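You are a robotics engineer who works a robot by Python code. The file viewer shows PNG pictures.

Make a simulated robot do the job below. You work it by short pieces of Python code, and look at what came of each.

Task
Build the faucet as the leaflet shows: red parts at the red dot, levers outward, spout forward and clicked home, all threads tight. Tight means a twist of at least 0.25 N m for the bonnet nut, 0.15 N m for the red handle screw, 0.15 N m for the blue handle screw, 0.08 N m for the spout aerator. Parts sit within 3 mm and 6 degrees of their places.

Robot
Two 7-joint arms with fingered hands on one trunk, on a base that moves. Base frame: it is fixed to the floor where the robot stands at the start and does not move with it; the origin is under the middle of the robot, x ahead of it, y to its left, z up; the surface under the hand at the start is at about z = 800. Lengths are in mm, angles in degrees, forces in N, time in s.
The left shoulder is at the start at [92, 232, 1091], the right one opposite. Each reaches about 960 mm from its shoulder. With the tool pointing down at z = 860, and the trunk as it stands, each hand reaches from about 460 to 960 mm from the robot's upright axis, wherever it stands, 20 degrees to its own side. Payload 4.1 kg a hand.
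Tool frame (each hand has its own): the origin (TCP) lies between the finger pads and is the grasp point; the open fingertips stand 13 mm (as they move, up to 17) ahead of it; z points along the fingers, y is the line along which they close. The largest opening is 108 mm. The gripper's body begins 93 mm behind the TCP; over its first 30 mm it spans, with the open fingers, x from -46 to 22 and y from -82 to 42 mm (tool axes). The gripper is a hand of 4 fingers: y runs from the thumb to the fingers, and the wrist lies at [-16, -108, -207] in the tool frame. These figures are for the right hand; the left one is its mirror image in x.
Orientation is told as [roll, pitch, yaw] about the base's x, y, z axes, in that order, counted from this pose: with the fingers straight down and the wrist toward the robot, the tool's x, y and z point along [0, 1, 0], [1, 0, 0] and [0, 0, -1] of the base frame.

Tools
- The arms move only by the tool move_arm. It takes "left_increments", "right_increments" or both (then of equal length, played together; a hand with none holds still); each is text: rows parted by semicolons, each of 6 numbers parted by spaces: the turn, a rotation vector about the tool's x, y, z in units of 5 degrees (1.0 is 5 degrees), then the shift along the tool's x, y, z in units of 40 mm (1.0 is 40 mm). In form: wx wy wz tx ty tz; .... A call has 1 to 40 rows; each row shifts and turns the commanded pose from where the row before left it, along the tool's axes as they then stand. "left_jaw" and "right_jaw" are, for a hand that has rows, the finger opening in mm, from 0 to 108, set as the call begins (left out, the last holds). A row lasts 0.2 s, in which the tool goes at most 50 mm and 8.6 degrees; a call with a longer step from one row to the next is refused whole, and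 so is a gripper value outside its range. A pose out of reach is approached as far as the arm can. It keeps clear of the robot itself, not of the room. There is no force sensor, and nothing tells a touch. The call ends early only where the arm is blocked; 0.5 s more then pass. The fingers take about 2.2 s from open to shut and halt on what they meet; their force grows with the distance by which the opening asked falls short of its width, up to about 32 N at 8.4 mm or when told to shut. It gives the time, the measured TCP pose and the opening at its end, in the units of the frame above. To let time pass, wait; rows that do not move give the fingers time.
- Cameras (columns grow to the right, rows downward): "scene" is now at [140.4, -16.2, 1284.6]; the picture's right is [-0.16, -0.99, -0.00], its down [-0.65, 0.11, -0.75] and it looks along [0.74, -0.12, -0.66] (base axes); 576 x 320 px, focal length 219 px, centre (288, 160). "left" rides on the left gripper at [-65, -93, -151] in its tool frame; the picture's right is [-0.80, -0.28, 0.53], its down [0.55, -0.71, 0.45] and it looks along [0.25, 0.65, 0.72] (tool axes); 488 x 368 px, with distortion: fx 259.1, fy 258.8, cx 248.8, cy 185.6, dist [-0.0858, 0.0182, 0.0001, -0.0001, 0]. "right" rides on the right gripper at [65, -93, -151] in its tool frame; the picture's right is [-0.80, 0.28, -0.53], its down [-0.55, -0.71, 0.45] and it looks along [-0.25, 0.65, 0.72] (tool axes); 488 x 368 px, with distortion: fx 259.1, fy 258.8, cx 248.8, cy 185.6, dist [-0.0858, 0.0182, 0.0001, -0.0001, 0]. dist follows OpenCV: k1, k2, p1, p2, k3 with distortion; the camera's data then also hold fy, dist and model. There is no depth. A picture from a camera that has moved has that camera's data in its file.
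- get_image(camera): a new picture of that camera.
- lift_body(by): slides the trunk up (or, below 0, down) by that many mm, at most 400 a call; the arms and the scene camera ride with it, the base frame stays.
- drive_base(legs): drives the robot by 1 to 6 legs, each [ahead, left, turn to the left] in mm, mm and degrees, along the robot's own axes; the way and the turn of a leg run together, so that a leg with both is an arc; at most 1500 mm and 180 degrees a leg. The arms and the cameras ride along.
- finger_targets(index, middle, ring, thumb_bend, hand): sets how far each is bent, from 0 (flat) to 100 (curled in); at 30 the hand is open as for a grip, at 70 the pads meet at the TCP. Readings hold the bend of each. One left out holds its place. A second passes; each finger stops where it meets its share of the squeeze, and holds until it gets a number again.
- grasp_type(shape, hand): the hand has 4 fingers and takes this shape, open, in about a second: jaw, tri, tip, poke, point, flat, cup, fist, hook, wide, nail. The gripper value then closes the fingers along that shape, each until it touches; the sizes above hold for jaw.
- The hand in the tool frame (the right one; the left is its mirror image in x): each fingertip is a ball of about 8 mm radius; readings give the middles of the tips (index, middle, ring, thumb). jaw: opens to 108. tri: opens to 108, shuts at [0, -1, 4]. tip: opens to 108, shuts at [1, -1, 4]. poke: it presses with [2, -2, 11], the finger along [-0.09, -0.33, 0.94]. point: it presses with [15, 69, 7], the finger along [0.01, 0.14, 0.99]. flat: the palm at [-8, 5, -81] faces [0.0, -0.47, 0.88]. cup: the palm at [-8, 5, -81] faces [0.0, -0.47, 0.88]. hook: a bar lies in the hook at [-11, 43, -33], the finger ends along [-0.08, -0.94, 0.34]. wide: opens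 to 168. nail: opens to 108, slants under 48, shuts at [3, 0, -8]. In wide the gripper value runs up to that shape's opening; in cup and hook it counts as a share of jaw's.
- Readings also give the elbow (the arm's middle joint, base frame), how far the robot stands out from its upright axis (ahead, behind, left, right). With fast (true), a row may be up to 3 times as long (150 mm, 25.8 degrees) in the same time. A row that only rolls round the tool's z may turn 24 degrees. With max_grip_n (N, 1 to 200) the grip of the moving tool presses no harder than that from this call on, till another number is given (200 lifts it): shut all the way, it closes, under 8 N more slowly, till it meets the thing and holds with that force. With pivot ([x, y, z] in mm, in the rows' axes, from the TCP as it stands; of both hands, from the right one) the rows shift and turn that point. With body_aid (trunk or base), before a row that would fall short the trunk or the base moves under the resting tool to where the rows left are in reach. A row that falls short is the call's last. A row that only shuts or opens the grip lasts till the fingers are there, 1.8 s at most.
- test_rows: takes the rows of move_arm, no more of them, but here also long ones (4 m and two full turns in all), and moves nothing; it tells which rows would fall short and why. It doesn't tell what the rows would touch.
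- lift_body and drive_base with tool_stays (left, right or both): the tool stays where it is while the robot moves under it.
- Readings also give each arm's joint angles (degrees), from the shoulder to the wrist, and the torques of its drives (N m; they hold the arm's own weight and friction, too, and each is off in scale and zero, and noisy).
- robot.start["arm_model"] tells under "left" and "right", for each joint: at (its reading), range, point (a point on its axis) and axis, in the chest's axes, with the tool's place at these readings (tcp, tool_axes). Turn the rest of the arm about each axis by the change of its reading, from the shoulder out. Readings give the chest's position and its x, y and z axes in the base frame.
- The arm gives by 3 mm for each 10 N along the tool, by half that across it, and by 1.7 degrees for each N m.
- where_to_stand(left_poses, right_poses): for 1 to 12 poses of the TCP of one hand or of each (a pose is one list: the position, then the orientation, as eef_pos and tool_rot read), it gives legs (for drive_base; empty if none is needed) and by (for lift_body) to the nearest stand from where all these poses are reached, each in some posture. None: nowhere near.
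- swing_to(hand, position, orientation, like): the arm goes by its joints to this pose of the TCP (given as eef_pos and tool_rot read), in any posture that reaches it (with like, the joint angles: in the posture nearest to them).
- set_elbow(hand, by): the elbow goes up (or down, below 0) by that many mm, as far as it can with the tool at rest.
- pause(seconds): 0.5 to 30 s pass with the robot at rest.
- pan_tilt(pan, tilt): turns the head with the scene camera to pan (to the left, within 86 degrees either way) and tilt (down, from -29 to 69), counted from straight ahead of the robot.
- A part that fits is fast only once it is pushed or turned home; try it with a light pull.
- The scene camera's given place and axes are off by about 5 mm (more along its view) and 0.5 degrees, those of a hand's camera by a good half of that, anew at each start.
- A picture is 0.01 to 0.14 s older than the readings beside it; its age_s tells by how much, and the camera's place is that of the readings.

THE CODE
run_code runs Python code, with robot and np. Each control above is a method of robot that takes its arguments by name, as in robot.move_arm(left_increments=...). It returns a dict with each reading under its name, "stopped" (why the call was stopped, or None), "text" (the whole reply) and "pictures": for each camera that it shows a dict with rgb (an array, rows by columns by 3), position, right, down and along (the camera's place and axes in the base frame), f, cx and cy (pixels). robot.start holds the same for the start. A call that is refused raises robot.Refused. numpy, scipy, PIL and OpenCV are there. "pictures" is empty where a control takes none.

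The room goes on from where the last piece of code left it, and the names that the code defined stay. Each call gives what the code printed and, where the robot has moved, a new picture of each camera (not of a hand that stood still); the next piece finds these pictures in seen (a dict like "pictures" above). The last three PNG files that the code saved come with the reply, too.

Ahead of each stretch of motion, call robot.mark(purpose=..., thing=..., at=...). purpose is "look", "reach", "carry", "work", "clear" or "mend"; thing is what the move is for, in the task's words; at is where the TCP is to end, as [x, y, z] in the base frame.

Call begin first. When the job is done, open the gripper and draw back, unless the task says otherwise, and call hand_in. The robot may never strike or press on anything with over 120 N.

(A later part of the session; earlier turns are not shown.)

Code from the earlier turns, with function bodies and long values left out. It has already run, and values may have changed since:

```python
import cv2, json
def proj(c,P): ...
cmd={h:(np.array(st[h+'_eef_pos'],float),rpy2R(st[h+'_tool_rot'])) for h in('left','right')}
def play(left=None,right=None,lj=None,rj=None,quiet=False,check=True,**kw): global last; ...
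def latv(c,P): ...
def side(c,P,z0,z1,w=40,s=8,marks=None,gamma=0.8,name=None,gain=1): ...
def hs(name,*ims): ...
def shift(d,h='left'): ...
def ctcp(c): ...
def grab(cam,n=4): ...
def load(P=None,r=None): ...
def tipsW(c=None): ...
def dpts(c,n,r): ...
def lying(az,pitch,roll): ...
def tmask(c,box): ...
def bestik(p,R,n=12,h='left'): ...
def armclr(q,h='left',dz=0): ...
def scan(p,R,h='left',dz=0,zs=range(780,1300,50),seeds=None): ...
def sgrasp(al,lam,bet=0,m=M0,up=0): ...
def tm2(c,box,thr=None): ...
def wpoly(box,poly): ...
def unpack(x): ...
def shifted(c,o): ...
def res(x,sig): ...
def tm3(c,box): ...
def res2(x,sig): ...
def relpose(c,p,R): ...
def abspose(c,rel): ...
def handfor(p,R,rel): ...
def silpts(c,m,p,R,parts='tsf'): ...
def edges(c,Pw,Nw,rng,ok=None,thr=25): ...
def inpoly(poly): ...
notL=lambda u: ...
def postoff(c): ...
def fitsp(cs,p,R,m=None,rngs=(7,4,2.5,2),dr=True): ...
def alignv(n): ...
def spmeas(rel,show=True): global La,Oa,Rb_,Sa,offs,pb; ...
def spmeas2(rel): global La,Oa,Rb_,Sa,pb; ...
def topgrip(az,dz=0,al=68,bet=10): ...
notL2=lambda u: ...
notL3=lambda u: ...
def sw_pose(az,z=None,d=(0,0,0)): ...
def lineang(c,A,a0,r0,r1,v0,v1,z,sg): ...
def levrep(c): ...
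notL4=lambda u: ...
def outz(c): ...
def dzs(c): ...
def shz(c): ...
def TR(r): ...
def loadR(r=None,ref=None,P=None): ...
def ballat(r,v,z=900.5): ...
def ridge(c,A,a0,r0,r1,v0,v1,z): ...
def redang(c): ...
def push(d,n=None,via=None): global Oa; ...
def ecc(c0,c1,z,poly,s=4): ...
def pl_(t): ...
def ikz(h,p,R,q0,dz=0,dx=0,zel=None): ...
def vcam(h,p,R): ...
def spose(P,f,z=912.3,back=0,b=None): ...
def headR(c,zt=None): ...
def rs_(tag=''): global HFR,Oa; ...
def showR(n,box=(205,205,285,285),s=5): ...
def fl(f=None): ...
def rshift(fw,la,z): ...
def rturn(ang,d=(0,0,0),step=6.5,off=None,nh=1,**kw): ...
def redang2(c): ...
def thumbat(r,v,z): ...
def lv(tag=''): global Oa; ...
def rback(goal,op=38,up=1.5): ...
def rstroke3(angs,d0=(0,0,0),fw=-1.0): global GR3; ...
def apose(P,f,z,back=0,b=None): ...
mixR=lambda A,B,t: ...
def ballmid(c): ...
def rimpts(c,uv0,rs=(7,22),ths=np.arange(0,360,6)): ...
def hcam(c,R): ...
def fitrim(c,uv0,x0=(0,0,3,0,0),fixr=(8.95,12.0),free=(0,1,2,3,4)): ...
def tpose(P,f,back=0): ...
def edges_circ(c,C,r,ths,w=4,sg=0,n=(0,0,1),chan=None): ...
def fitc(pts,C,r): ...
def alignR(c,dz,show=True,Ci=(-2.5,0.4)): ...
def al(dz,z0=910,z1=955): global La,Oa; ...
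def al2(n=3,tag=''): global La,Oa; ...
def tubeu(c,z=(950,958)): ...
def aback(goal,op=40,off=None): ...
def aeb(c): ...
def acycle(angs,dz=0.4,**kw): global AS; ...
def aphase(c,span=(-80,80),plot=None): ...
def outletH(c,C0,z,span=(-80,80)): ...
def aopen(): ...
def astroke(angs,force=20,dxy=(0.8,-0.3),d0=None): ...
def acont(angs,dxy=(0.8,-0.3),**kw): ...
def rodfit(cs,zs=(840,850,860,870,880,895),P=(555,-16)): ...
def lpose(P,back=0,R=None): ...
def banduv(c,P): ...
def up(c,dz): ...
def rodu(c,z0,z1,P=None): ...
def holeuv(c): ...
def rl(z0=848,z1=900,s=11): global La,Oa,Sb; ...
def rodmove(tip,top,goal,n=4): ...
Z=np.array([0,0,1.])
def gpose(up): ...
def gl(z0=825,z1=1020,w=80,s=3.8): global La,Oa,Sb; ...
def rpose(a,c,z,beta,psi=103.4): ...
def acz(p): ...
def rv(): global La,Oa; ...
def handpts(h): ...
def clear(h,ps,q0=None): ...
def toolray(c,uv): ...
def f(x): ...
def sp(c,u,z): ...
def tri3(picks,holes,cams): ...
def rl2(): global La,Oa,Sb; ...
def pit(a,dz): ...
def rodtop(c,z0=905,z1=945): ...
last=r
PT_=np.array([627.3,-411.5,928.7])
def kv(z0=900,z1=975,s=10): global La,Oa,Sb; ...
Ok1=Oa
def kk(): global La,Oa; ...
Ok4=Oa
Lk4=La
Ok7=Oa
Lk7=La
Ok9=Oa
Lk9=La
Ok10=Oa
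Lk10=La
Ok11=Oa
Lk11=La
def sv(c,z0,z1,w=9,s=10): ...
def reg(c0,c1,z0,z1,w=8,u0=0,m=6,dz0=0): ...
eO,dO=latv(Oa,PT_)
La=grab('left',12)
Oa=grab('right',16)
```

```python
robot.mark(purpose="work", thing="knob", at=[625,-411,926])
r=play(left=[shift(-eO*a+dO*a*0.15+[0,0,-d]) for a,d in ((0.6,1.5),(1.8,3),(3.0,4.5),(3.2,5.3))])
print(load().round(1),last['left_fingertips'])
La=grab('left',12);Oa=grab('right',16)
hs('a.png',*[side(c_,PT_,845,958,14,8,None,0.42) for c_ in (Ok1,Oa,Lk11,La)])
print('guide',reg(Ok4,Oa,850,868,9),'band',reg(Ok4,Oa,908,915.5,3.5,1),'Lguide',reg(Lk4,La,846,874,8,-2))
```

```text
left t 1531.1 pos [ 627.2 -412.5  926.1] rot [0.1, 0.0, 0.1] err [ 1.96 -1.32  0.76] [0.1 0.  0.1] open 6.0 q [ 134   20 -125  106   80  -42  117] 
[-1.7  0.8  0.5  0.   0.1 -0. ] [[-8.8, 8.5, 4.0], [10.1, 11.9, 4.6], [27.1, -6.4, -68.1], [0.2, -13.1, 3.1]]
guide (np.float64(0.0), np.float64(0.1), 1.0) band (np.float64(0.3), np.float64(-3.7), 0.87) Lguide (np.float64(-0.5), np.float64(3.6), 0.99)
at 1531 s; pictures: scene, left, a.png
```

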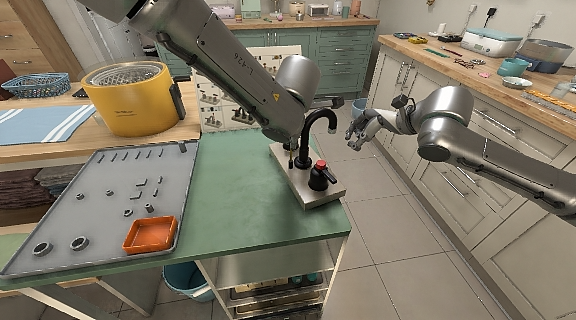

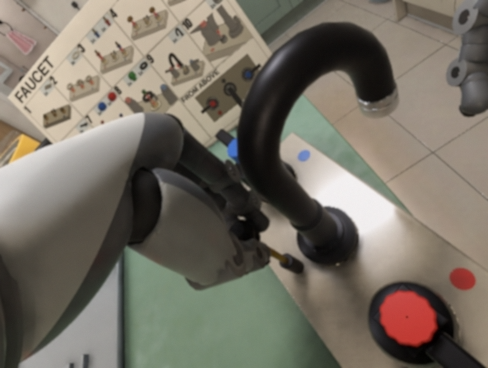

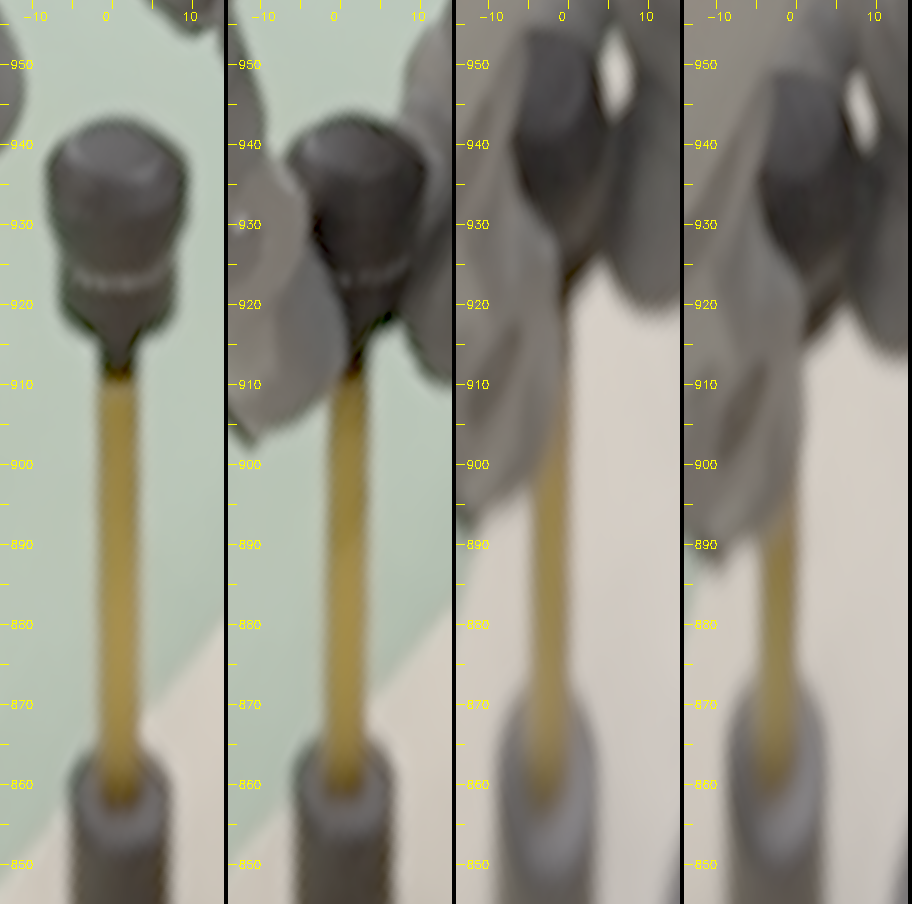

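```python
robot.mark(purpose="work", thing="knob", at=[626,-410,924])
r=play(left=[shift((-eO*0.8+dO*1.6)*k+[0,0,-d]) for k,d in ((0.5,1),(1,2.2),(1,3.2))])
print(load().round(1),last['left_fingertips'])
La=grab('left',12);Oa=grab('right',16)
hs('a.png',*[side(c_,PT_,845,958,14,8,None,0.42) for c_ in (Ok1,Ok4,Oa,La)])
print('guide',reg(Ok4,Oa,850,868,9),'band',reg(Ok4,Oa,908,915.5,3.5,1),'Lguide',reg(Lk4,La,846,874,8,-2))
```

```text
left t 1532.2 pos [ 627.3 -410.5  925. ] rot [0.1, -0.1, 0.1] err [ 1.79 -1.09  2.86] [ 0.1 -0.1  0.1] open 6.6 q [ 134   20 -125  107   80  -42  118] 
[-0.3  0.2 -4.6 -0.  -0.   0. ] [[-8.8, 8.5, 4.0], [9.0, 12.3, 3.7], [27.1, -6.4, -68.1], [0.2, -13.1, 3.1]]
guide (np.float64(0.0), np.float64(0.1), 1.0) band (np.float64(-0.5), np.float64(-6.0), 0.83) Lguide (np.float64(0.6), np.float64(0.9), 0.99)
at 1532 s; pictures: scene, a.png
```

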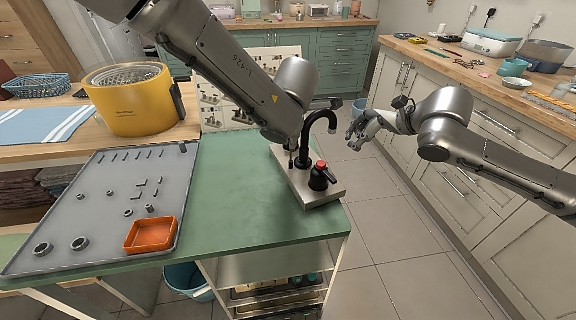

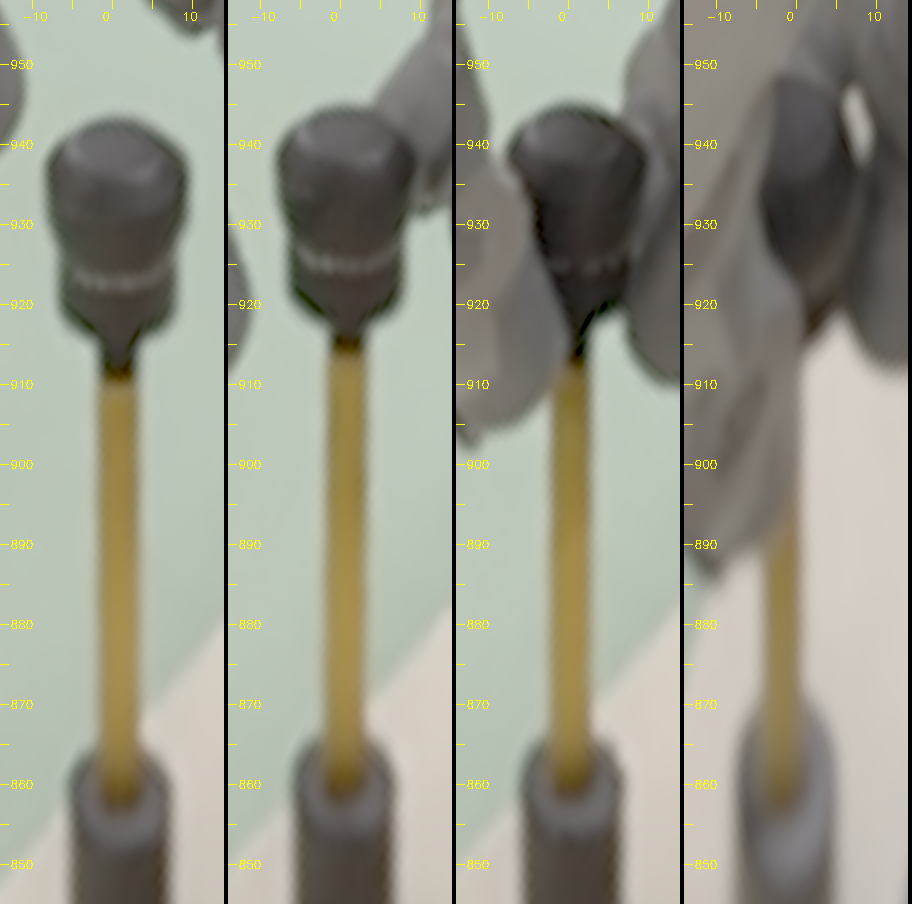

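```python
robot.mark(purpose="work", thing="knob", at=[628,-408,960])
r=play(left=[shift([0,0,d]) for d in (1.5,2,2.5,7,17,28,36,38)],lj=25,max_grip_n=200,quiet=True)
r=robot.grasp_type(shape='poke',hand='left');last=r
print(r['left_eef_pos'],load().round(1),last['left_fingertips'])
La=grab('left',12);Oa=grab('right',16);Sb=grab('scene',16);Ok12=Oa;Lk12=La
p,R_=ctcp(La);m=[(p+R_@[-2,-2,11],(255,0,0)),(tipsW(La)[0],(0,255,255))]
hs('a.png',*[side(c_,PT_,890,975,20,10,m,0.45) for c_ in (Oa,Sb,La)])
print('guide',reg(Ok4,Oa,850,868,9),'band',reg(Ok4,Oa,908,915.5,3.5,1),'Lguide',reg(Lk4,La,846,874,8,-2),(p+R_@[-2,-2,11]-PT_).round(1))
```

```text
[627.4, -409.0, 959.9] [ 0.  -0.2  0.4  0.   0.1  0. ] [[-1.5, 2.9, 3.7], [10.7, -4.9, -44.9], [27.4, -6.9, -57.3], [-6.3, -1.9, -39.7]]
guide (np.float64(0.0), np.float64(0.1), 0.99) band (np.float64(-1.0), np.float64(-2.1), 0.99) Lguide (np.float64(1.2), np.float64(1.1), 0.99) [-3.5 -0.8 21.4]
at 1536 s; pictures: scene, left, a.png
```

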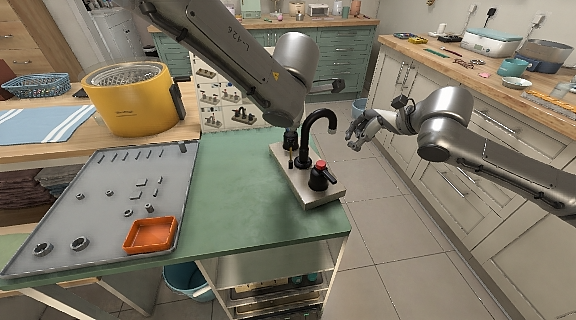

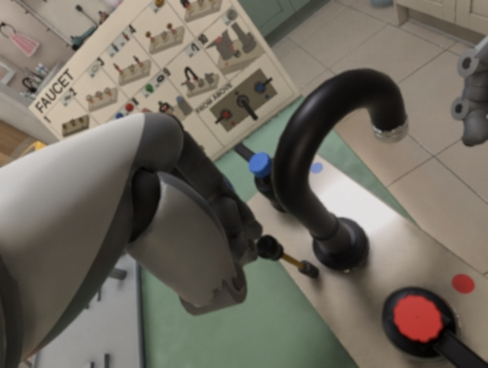

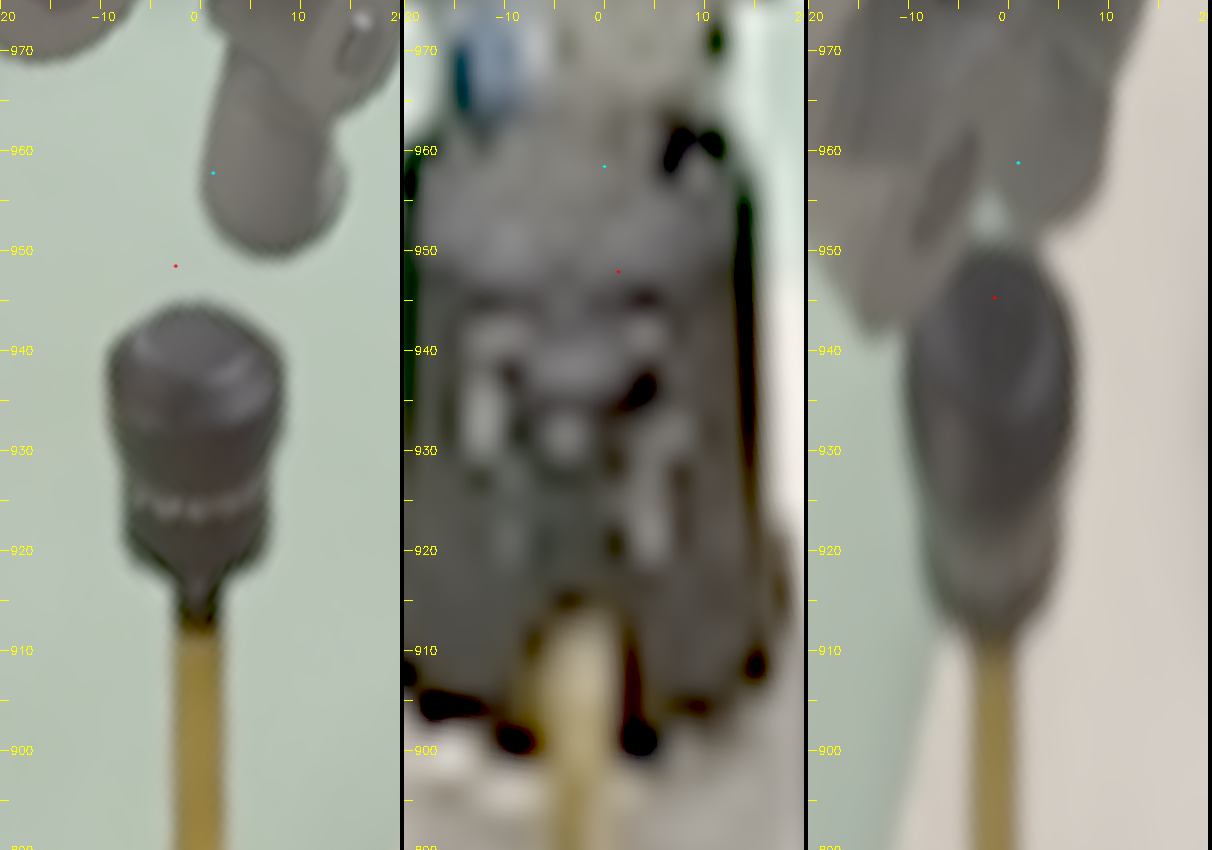

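```python
robot.mark(purpose="work", thing="knob", at=[620,-408,953])
r=play(left=[shift(d) for d in ([-3,0.4,-1.5],[-6,0.9,-4],[-7,1,-6.5],[-7,1,-7])])
print(load().round(1),last['left_fingertips'])
La=grab('left',12);Oa=grab('right',16);Sb=grab('scene',16)
p,R_=ctcp(La);m=[(tipsW(La)[0],(0,255,255))]
hs('a.png',*[side(c_,PT_,890,975,20,10,m,0.45) for c_ in (Oa,Sb,La)])
print((tipsW(La)[0]-PT_).round(1))
```

```text
left t 1536.8 pos [ 619.  -406.7  954.1] rot [0.1, 0.0, 0.1] err [0.49 1.71 0.96] [0.1 0.  0.1] open 0.0 q [ 136   22 -124  108   84  -43  115] 
[ 0.7 -0.4 -0.4 -0.   0.   0. ] [[-1.6, 0.0, 2.9], [9.6, -4.0, -50.9], [26.9, -8.0, -59.7], [-5.6, -3.9, -43.5]]
[-8.6  2.9 21.6]
at 1537 s; pictures: scene, left, a.png
```

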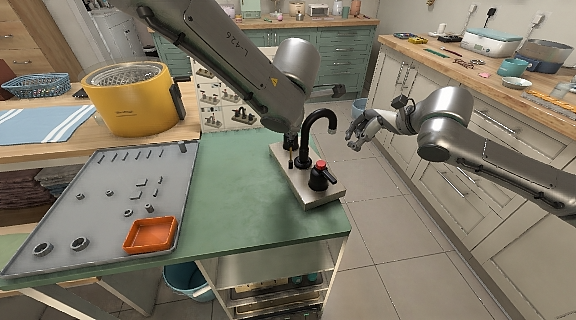

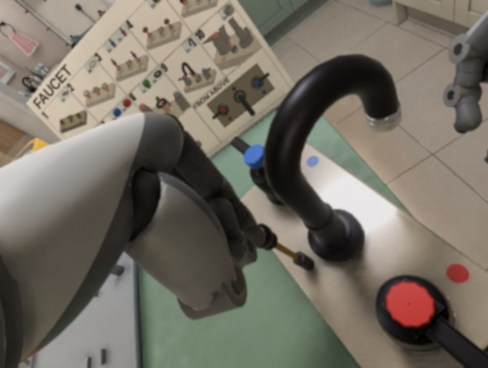

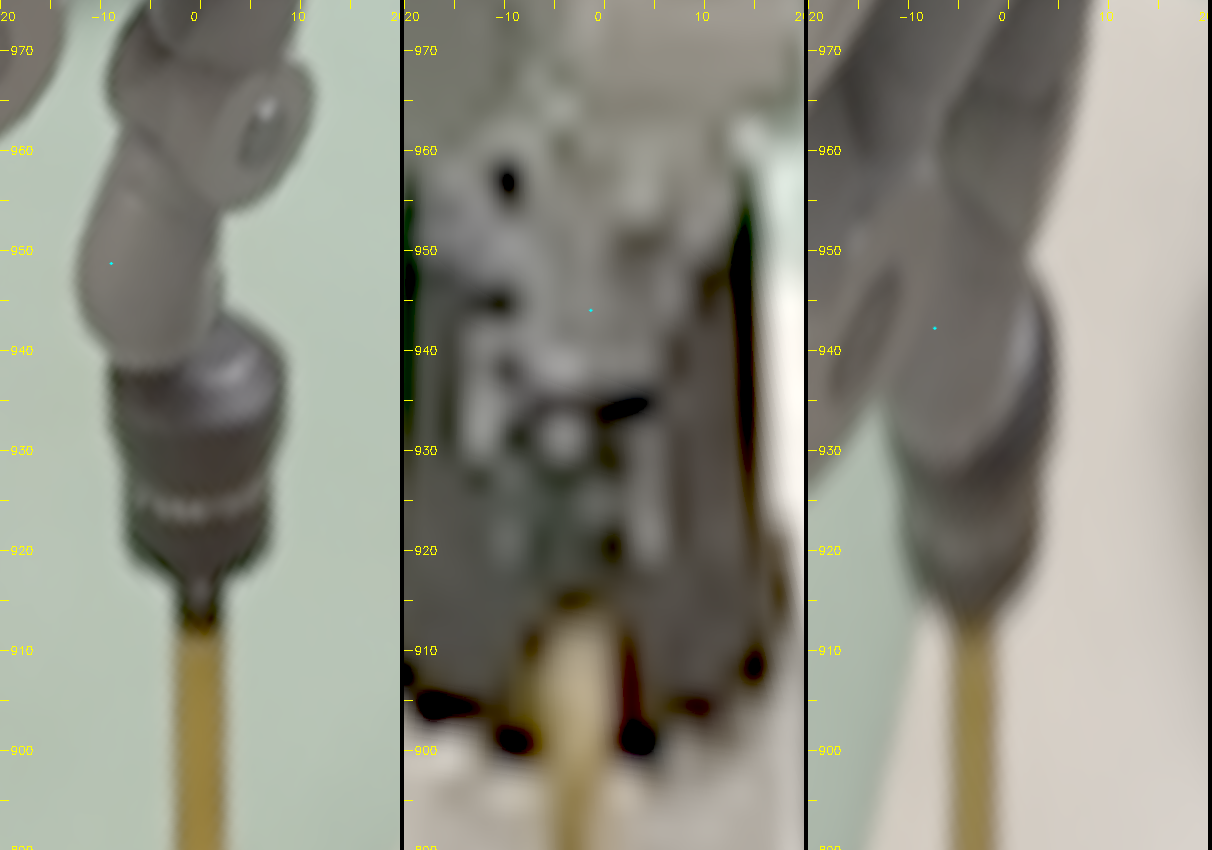

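```python
robot.mark(purpose="work", thing="knob", at=[625,-408,951])
r=play(left=[shift(d) for d in ([3,-0.2,0.8],[6,-0.5,0.3],[6.5,-0.5,-1.2],[6.5,-0.5,-1.5])])
print(load().round(1),last['left_fingertips'])
La=grab('left',12);Oa=grab('right',16);Sb=grab('scene',16)
p,R_=ctcp(La);m=[(tipsW(La)[0],(0,255,255))]
hs('a.png',*[side(c_,PT_,890,975,20,10,m,0.45) for c_ in (Oa,Sb,La)])
print((tipsW(La)[0]-PT_).round(1))
```

```text
left t 1537.6 pos [ 627.1 -408.6  952.7] rot [0.0, -0.1, 0.1] err [2.09 0.31 1.06] [ 0.  -0.1  0.1] open 0.0 q [ 136   22 -124  107   84  -43  114] 
[-0.2 -0.4 -4.1  0.  -0.   0. ] [[-1.6, 0.0, 2.9], [9.6, -4.0, -50.9], [26.9, -8.0, -59.7], [-5.6, -3.9, -43.5]]
[-1.4  1.1 19.6]
at 1538 s; pictures: scene, left, a.png
```

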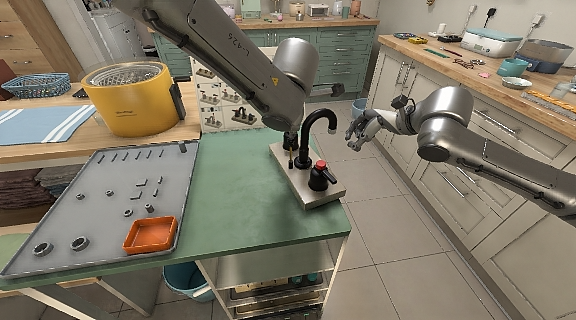

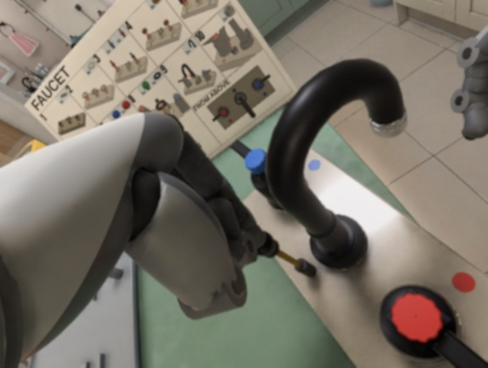

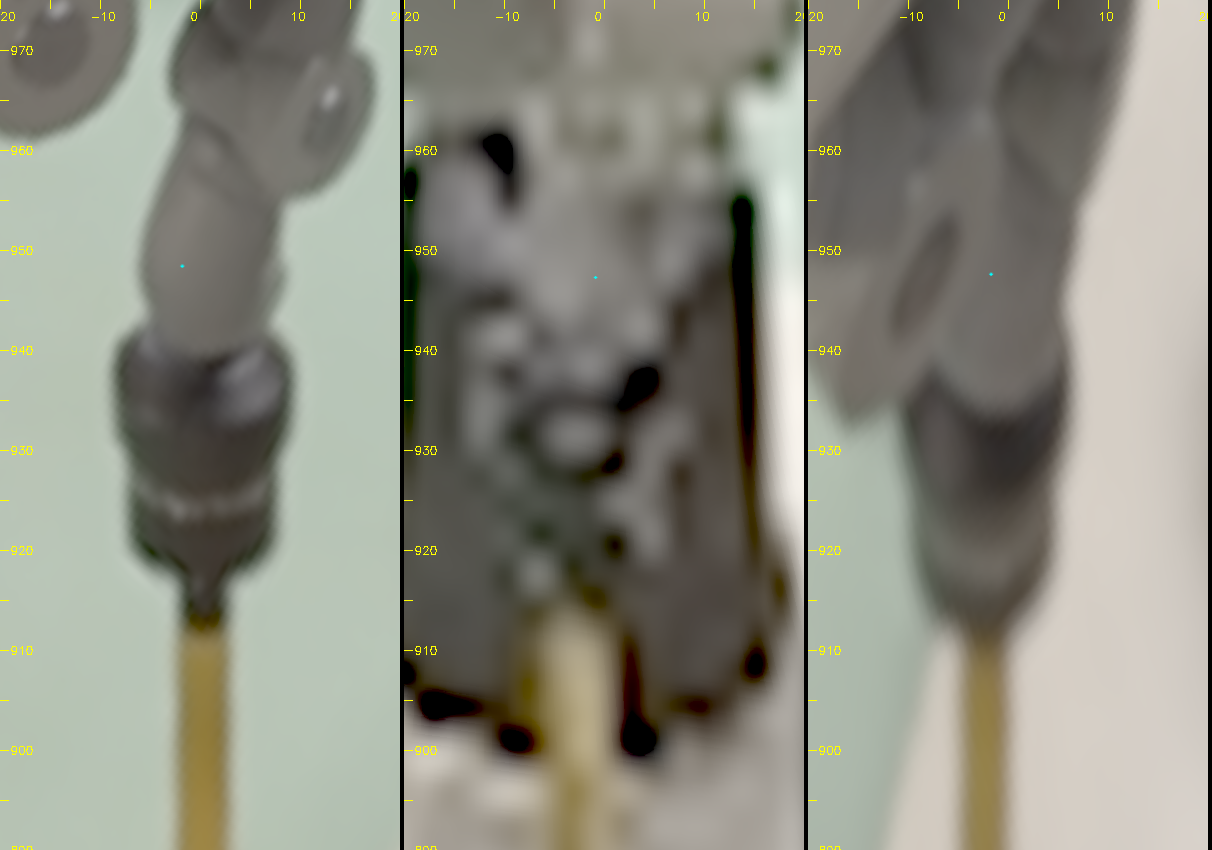

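```python
Ok13=Oa
robot.mark(purpose="work", thing="knob", at=[625,-408,947])
r=play(left=[shift([-0.3,0,-d]) for d in (1.5,3,4.5,4.5)])
print(load().round(1),last['left_fingertips'])
La=grab('left',8);Oa=grab('right',16);Ok14=Oa
hs('a.png',*[side(c_,PT_,895,960,13,13,None,0.42) for c_ in (Ok4,Ok13,Oa,La)])
def eng(c):
    b=reg(Ok4,c,908,915,3.5,1);k=reg(Ok4,c,920,930,8.5,0.5);g=reg(Ok4,c,850,868,9);return 'guide',g[:2],'band',b,'flange',k,'rel',round(k[1]-b[1],1)
for c_ in (Ok1,Ok12,Ok13,Ok14):print(eng(c_))
```

```text
left t 1539.0 pos [ 626.  -410.7  952.1] rot [-0.1, -0.2, 0.0] err [ 1.29 -1.79  4.96] [-0.1 -0.2 -0. ] open 0.0 q [ 136   22 -124  107   84  -42  114] 
[-2.6  1.7 -9.2 -0.1  0.   0.1] [[-2.6, -1.1, 1.7], [9.6, -4.0, -50.9], [26.9, -8.0, -59.7], [-5.6, -3.9, -43.5]]
('guide', (np.float64(0.6), np.float64(-1.4)), 'band', (np.float64(-0.2), np.float64(-3.3), 0.99), 'flange', (np.float64(-0.1), np.float64(-2.1), 0.98), 'rel', np.float64(1.2))
('guide', (np.float64(0.0), np.float64(0.1)), 'band', (np.float64(-1.0), np.float64(-2.1), 0.99), 'flange', (np.float64(-1.1), np.float64(-0.6), 0.98), 'rel', np.float64(1.5))
('guide', (np.float64(-0.1), np.float64(0.2)), 'band', (np.float64(-0.6), np.float64(-1.8), 0.99), 'flange', (np.float64(-0.5), np.float64(-0.6), 0.97), 'rel', np.float64(1.2))
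('guide', (np.float64(0.0), np.float64(0.0)), 'band', (np.float64(-1.6), np.float64(-3.8), 0.99), 'flange', (np.float64(-1.8), np.float64(-2.9), 0.97), 'rel', np.float64(0.9))
at 1539 s; pictures: scene, a.png
```

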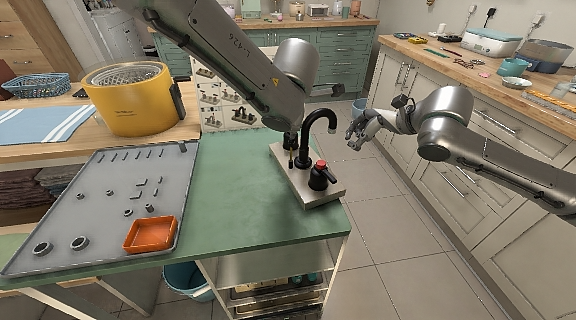

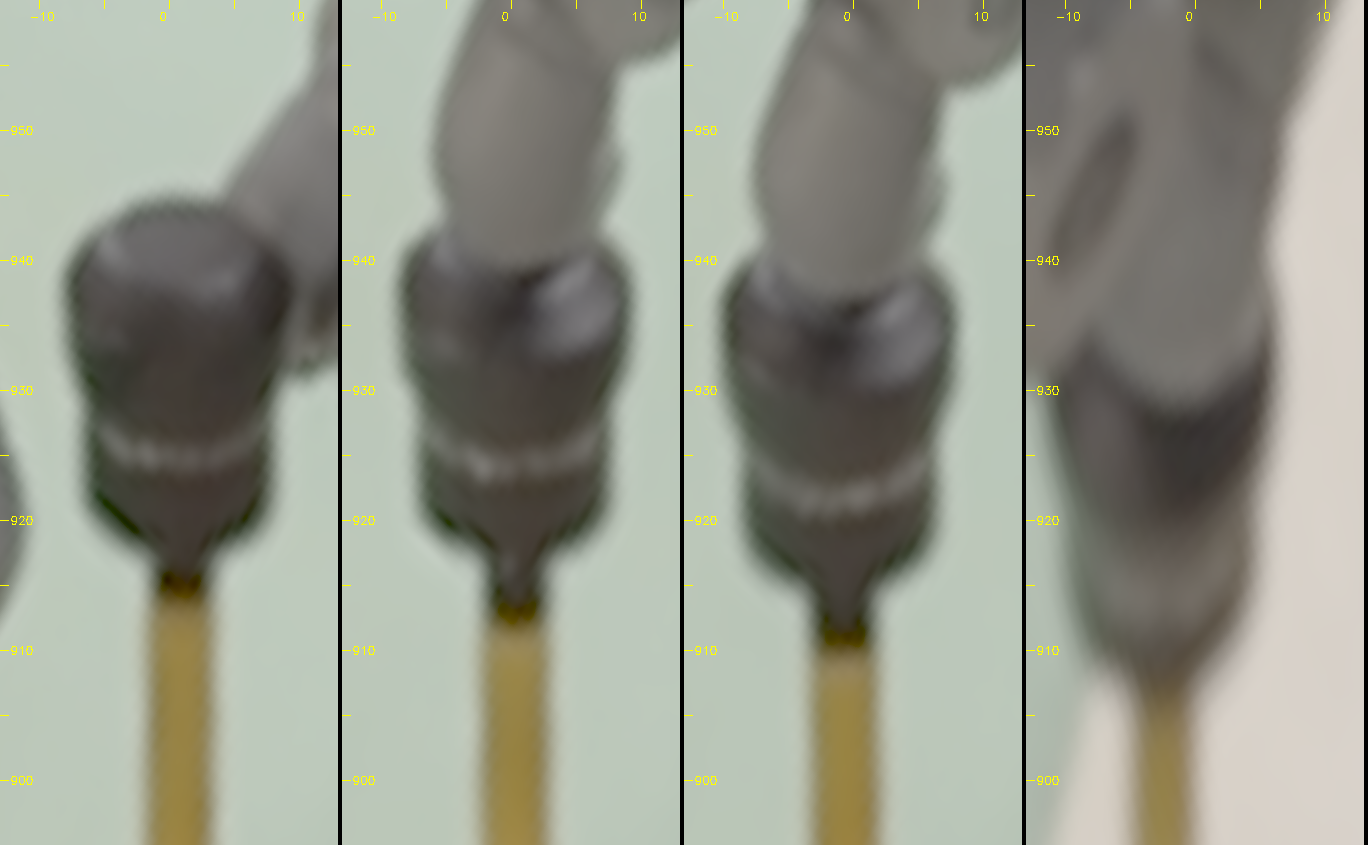

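```python
robot.mark(purpose="work", thing="knob", at=[627,-408,946])
r=play(left=[shift([2.6*k,0.4*k,-d]) for k,d in ((0.4,1.5),(0.8,3),(1,4.5),(1,4.5))])
print(load().round(1),last['left_fingertips'])
La=grab('left',8);Oa=grab('right',16);Ok15=Oa
hs('a.png',*[side(c_,PT_,895,960,13,13,None,0.42) for c_ in (Ok4,Ok14,Oa,La)])
print(eng(Oa))
```

```text
left t 1539.9 pos [ 627.6 -409.9  950.5] rot [-0.3, -0.4, 0.0] err [ 0.29 -1.39  7.86] [-0.3 -0.4 -0. ] open 0.0 q [ 136   22 -124  106   83  -42  114] 
[ -1.7   2.8 -18.5  -0.2  -0.    0. ] [[-2.6, -3.4, 2.4], [9.6, -4.0, -50.9], [26.9, -8.0, -59.7], [-5.6, -3.9, -43.5]]
('guide', (np.float64(1.0), np.float64(0.1)), 'band', (np.float64(0.7), np.float64(-3.5), 0.99), 'flange', (np.float64(0.7), np.float64(-2.5), 0.97), 'rel', np.float64(1.0))
at 1540 s; pictures: scene, a.png
```

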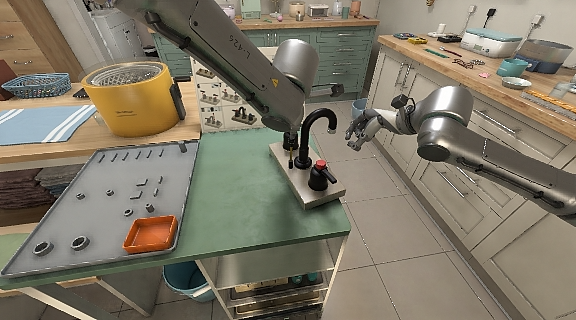

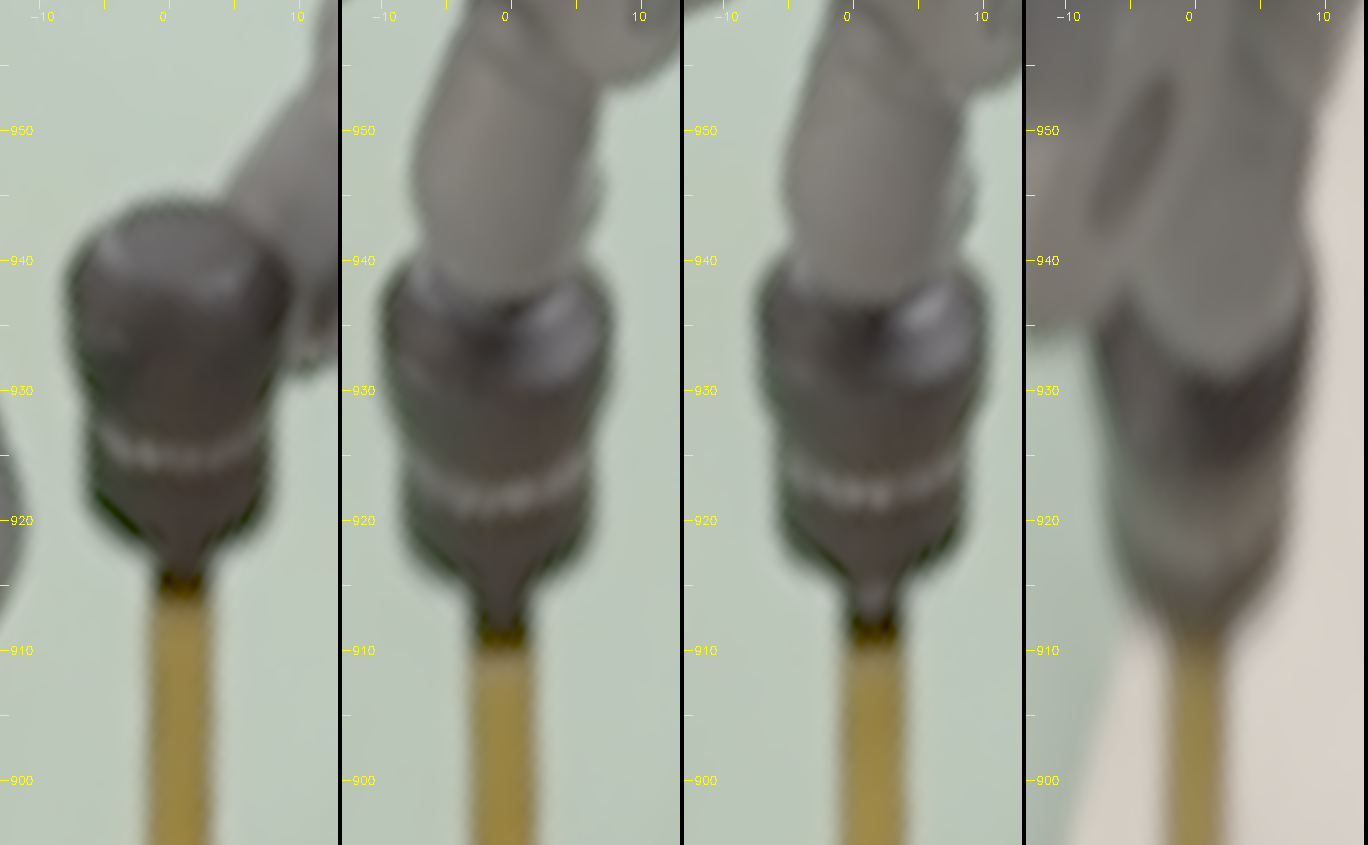

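```python
robot.mark(purpose="work", thing="knob", at=[631,-406,945])
r=play(left=[shift([3.6*k,2.4*k,-d]) for k,d in ((0.4,1.2),(0.75,2.6),(1,4),(1,4))])
print(load().round(1),last['left_fingertips'])
La=grab('left',8);Oa=grab('right',16);Ok16=Oa
hs('a.png',*[side(c_,PT_,895,960,13,13,None,0.42) for c_ in (Ok4,Ok15,Oa,La)])
print(eng(Oa))
```

```text
left t 1541.2 pos [ 630.9 -408.5  950.8] rot [-0.5, -0.6, 0.0] err [-0.01 -2.39 12.16] [-0.5 -0.6 -0. ] open 0.0 q [ 135   22 -125  106   83  -42  114] 
[ -5.6   7.4 -25.   -0.4   0.1  -0.1] [[-2.6, -3.4, 2.4], [9.6, -4.0, -50.9], [26.9, -8.0, -59.7], [-5.6, -3.9, -43.5]]
('guide', (np.float64(0.9), np.float64(0.1)), 'band', (np.float64(2.3), np.float64(-1.6), 0.99), 'flange', (np.float64(2.8), np.float64(-0.2), 0.97), 'rel', np.float64(1.4))
at 1541 s; pictures: scene, left, a.png
```

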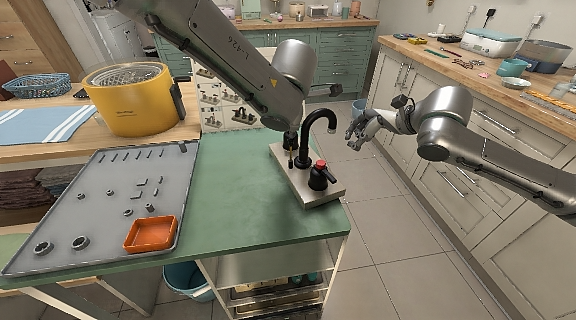

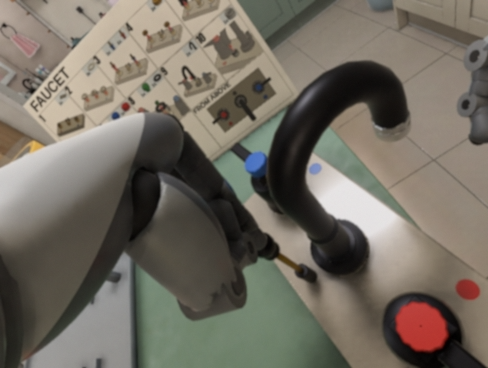

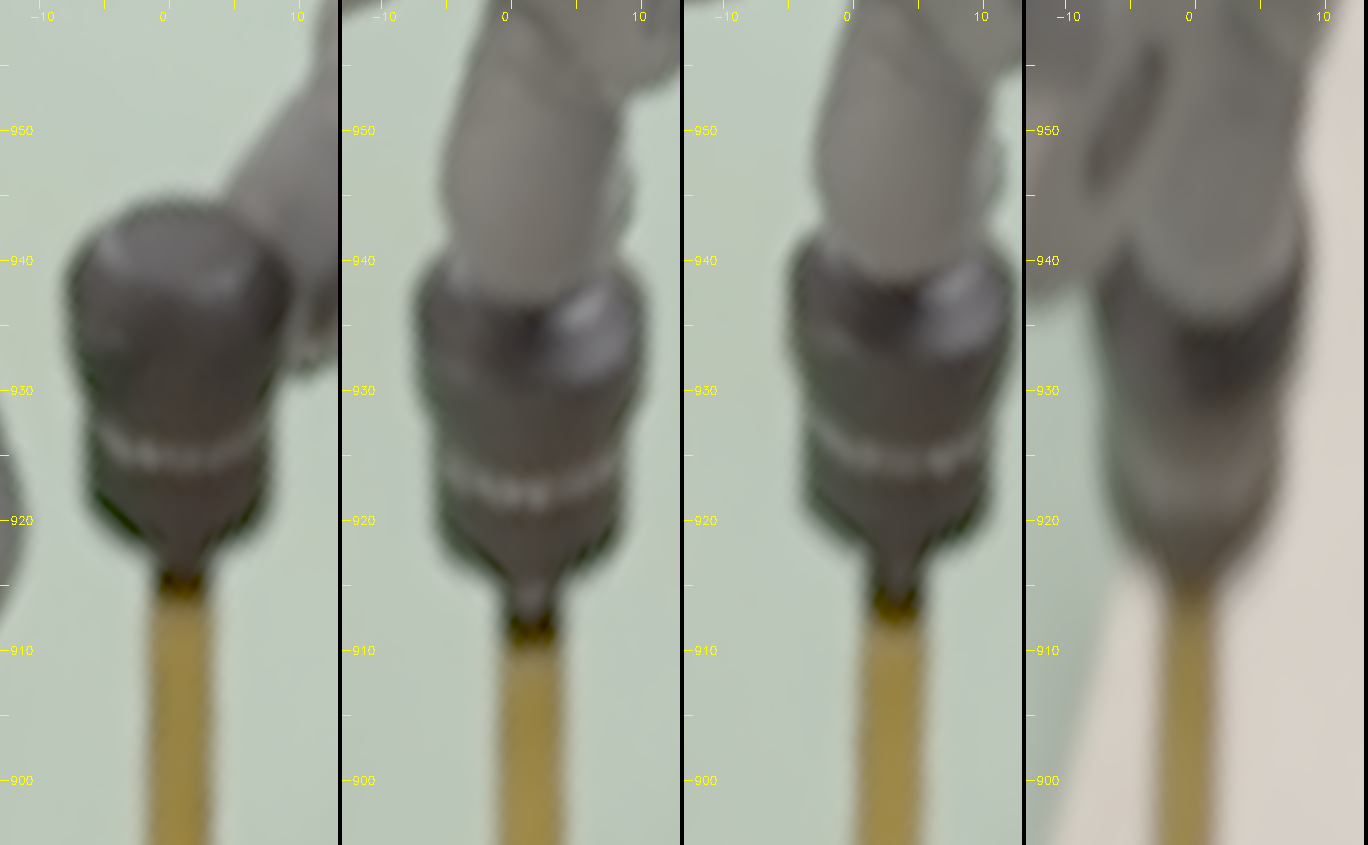

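```python
robot.mark(purpose="work", thing="knob", at=[625,-409,960])
r=play(left=[shift([-5.8*k,-1.2*k,d]) for k,d in ((0.35,4),(0.7,8),(1,11.5),(1,15),(1,21))])
print(load().round(1),last['left_fingertips'])
La=grab('left',12);Oa=grab('right',16);Ok17=Oa;Lk17=La
hs('a.png',*[side(c_,PT_,895,960,13,12,None,0.42) for c_ in (Ok4,Ok12,Oa,Lk12,La)])
print(eng(Oa),reg(Lk4,La,846,874,8,-2))
```

```text
left t 1542.7 pos [ 626.4 -406.9  960. ] rot [0.1, -0.1, 0.1] err [1.29 0.41 0.36] [ 0.1 -0.1  0.1] open 0.0 q [ 136   23 -124  106   85  -43  112] 
[-1.8  0.3  1.4  0.1  0.   0.1] [[-1.8, 1.8, 3.1], [9.6, -4.0, -50.9], [26.9, -8.0, -59.7], [-5.6, -3.9, -43.5]]
('guide', (np.float64(0.5), np.float64(-0.4)), 'band', (np.float64(-0.6), np.float64(-3.0), 0.99), 'flange', (np.float64(-0.8), np.float64(-1.7), 0.97), 'rel', np.float64(1.3)) (np.float64(0.6), np.float64(-0.9), 0.99)
at 1543 s; pictures: scene, left, a.png
```

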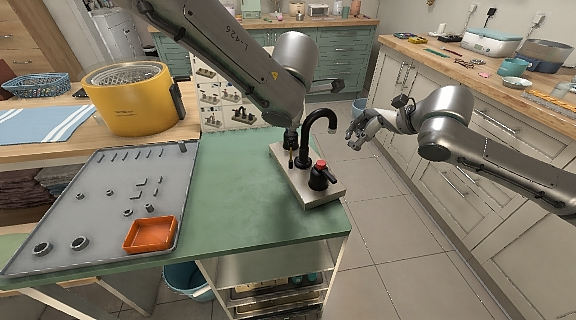

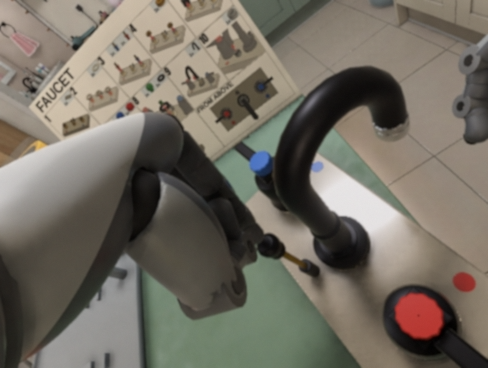

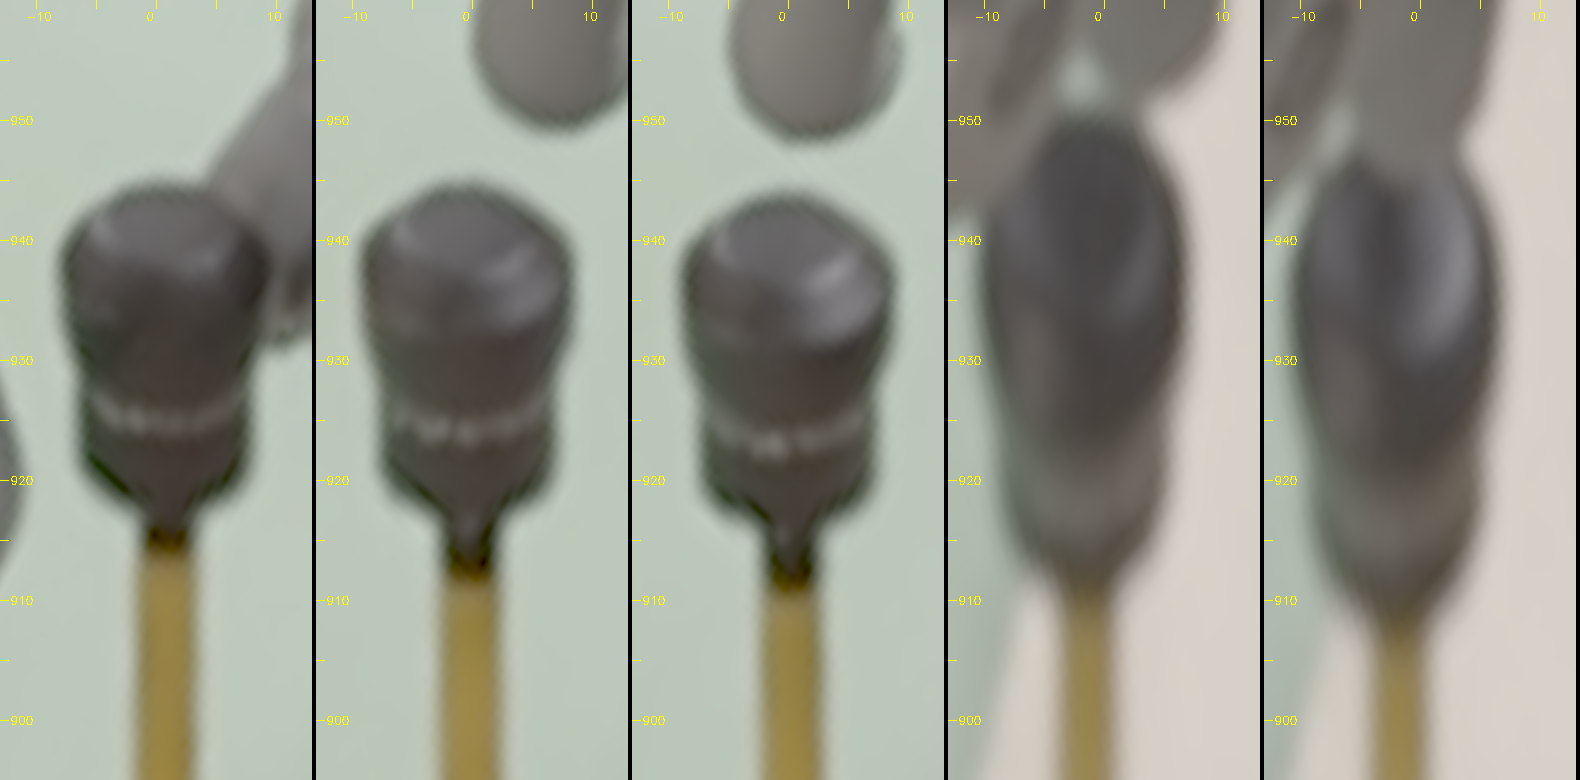

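```python
robot.mark(purpose="work", thing="knob", at=[625,-409,931])
r=robot.grasp_type(shape='tri',hand='left');last=r
tg=(np.array([624.6,-409.3,930.3]),cmd['left'][1])
ps=[(cmd['left'][0]+(tg[0]-cmd['left'][0])*np.array([min(1,2*k),min(1,2*k),k]),tg[1]) for k in (0.05,0.12,0.22,0.35,0.5,0.65,0.8,0.92,1,1)]
r=play(left=ps,lj=22,max_grip_n=200)
print(load().round(1),last['left_fingertips'])
La=grab('left',12);Oa=grab('right',16);Sb=grab('scene',12);Ok18=Oa
T=tipsW(La)[[0,1,3]];p,R_=ctcp(La);m=[(T,(0,255,255)),(p+np.array([[0.7,0.8,z] for z in (9,4,-1,-6)])@R_.T,(255,0,0))]
hs('a.png',*[side(c_,PT_,895,960,25,11,m,0.45) for c_ in (Oa,Sb,La)])
print(eng(Oa),reg(Lk4,La,846,874,8,-2),(p-PT_).round(1))
```

```text
left t 1545.7 pos [ 623.7 -409.6  931.1] rot [0.1, -0.1, 0.1] err [-0.9 -0.3  0.8] [ 0.1 -0.1  0.1] open 22.0 q [ 134   21 -125  107   80  -42  117] 
[ 0.8 -0.3 -0.7  0.   0.  -0. ] [[-9.0, 18.1, 5.6], [9.8, 18.0, 3.8], [26.8, -8.4, -59.0], [1.5, -19.8, 2.8]]
('guide', (np.float64(0.1), np.float64(-0.2)), 'band', (np.float64(-0.8), np.float64(-2.5), 0.99), 'flange', (np.float64(-0.9), np.float64(-1.3), 0.97), 'rel', np.float64(1.2)) (np.float64(1.2), np.float64(1.5), 1.0) [-3.1  0.6  2. ]
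at 1546 s; pictures: scene, left, a.png
```

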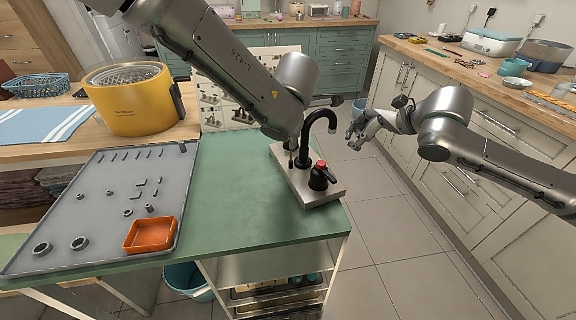

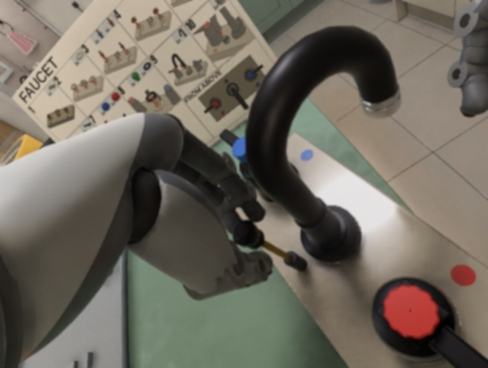

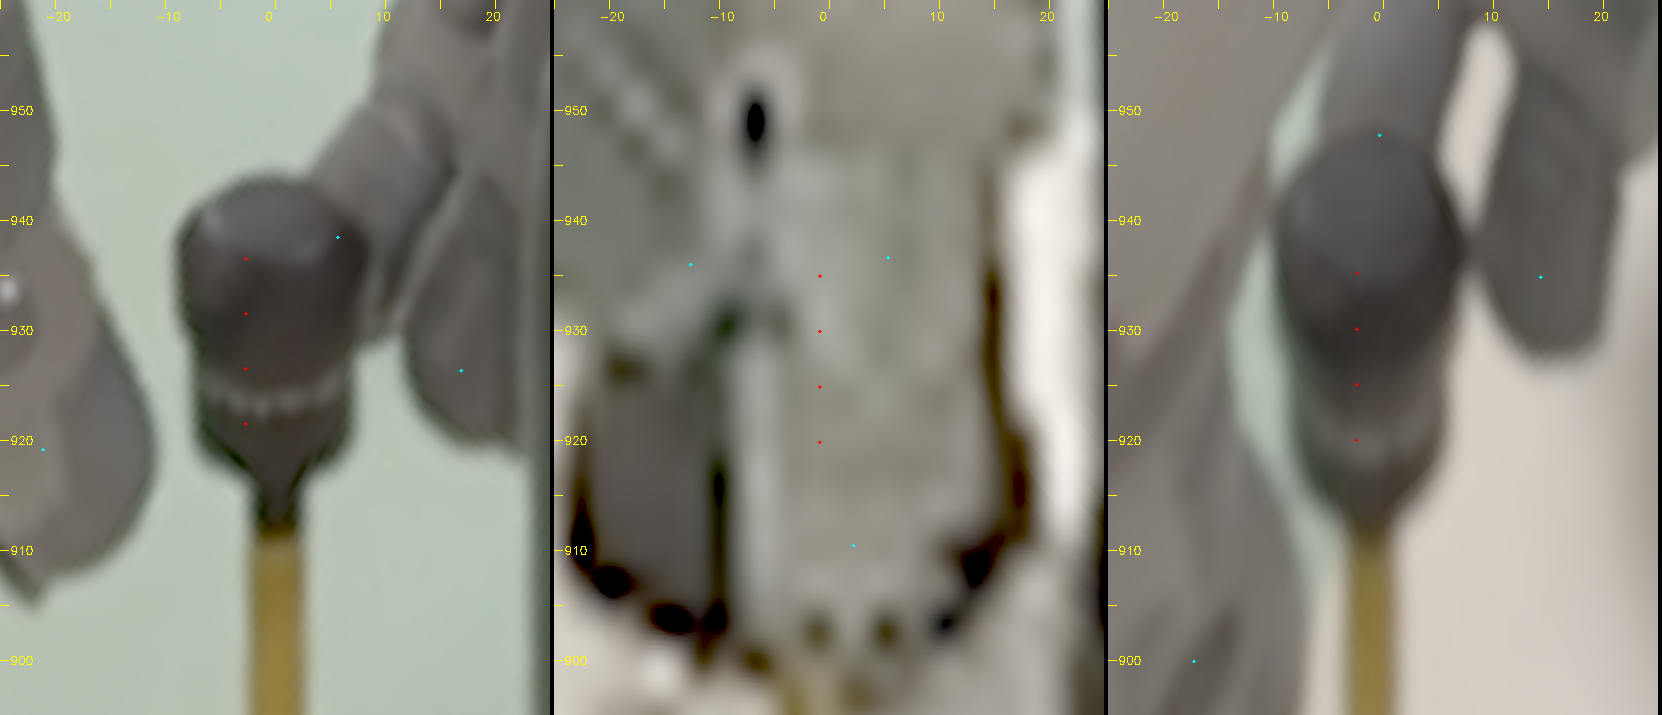

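```python
robot.mark(purpose="work", thing="knob", at=[625,-410,940])
r=play(left=[shift([0.5,-0.5,0])]*3,lj=12.5,max_grip_n=2)
print(load().round(1),last['left_fingertips'])
Ok19=grab('right',12);print(eng(Ok19))
r=play(left=[shift([0,0,d]) for d in (2,4,6,8)])
print(load().round(1),last['left_fingertips'])
Oa=grab('right',16);Ok20=Oa
hs('a.png',*[side(c_,PT_,850,960,18,8,None,0.42) for c_ in (Ok18,Ok19,Oa)])
print(eng(Oa))
```

```text
left t 1546.9 pos [ 624.6 -409.6  930.8] rot [0.1, -0.1, 0.0] err [-0.5  0.2  0.5] [ 0.1 -0.1  0. ] open 12.5 q [ 134   21 -125  107   81  -42  117] 
[-0.5  0.1  0.6  0.1  0.1  0. ] [[-9.7, 13.6, 3.4], [10.3, 14.3, 3.3], [26.8, -8.4, -60.1], [-0.1, -15.2, 3.6]]
('guide', (np.float64(0.2), np.float64(-0.2)), 'band', (np.float64(-0.7), np.float64(-3.1), 0.99), 'flange', (np.float64(-0.4), np.float64(-1.8), 0.73), 'rel', np.float64(1.3))
left t 1548.2 pos [ 626.6 -410.2  940. ] rot [0.1, -0.1, 0.0] err [ 1.5 -0.4  1.7] [ 0.1 -0.1  0. ] open 12.6 q [ 135   21 -125  107   82  -42  116] 
[-1.3  0.3  1.9  0.1  0.2  0. ] [[-9.7, 13.6, 3.4], [10.3, 14.3, 3.3], [26.8, -8.4, -60.1], [-0.1, -15.2, 3.6]]
('guide', (np.float64(0.2), np.float64(-0.3)), 'band', (np.float64(-0.8), np.float64(4.4), 0.99), 'flange', (np.float64(-0.4), np.float64(5.8), 0.72), 'rel', np.float64(1.4))
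at 1548 s; pictures: scene, left, a.png
```

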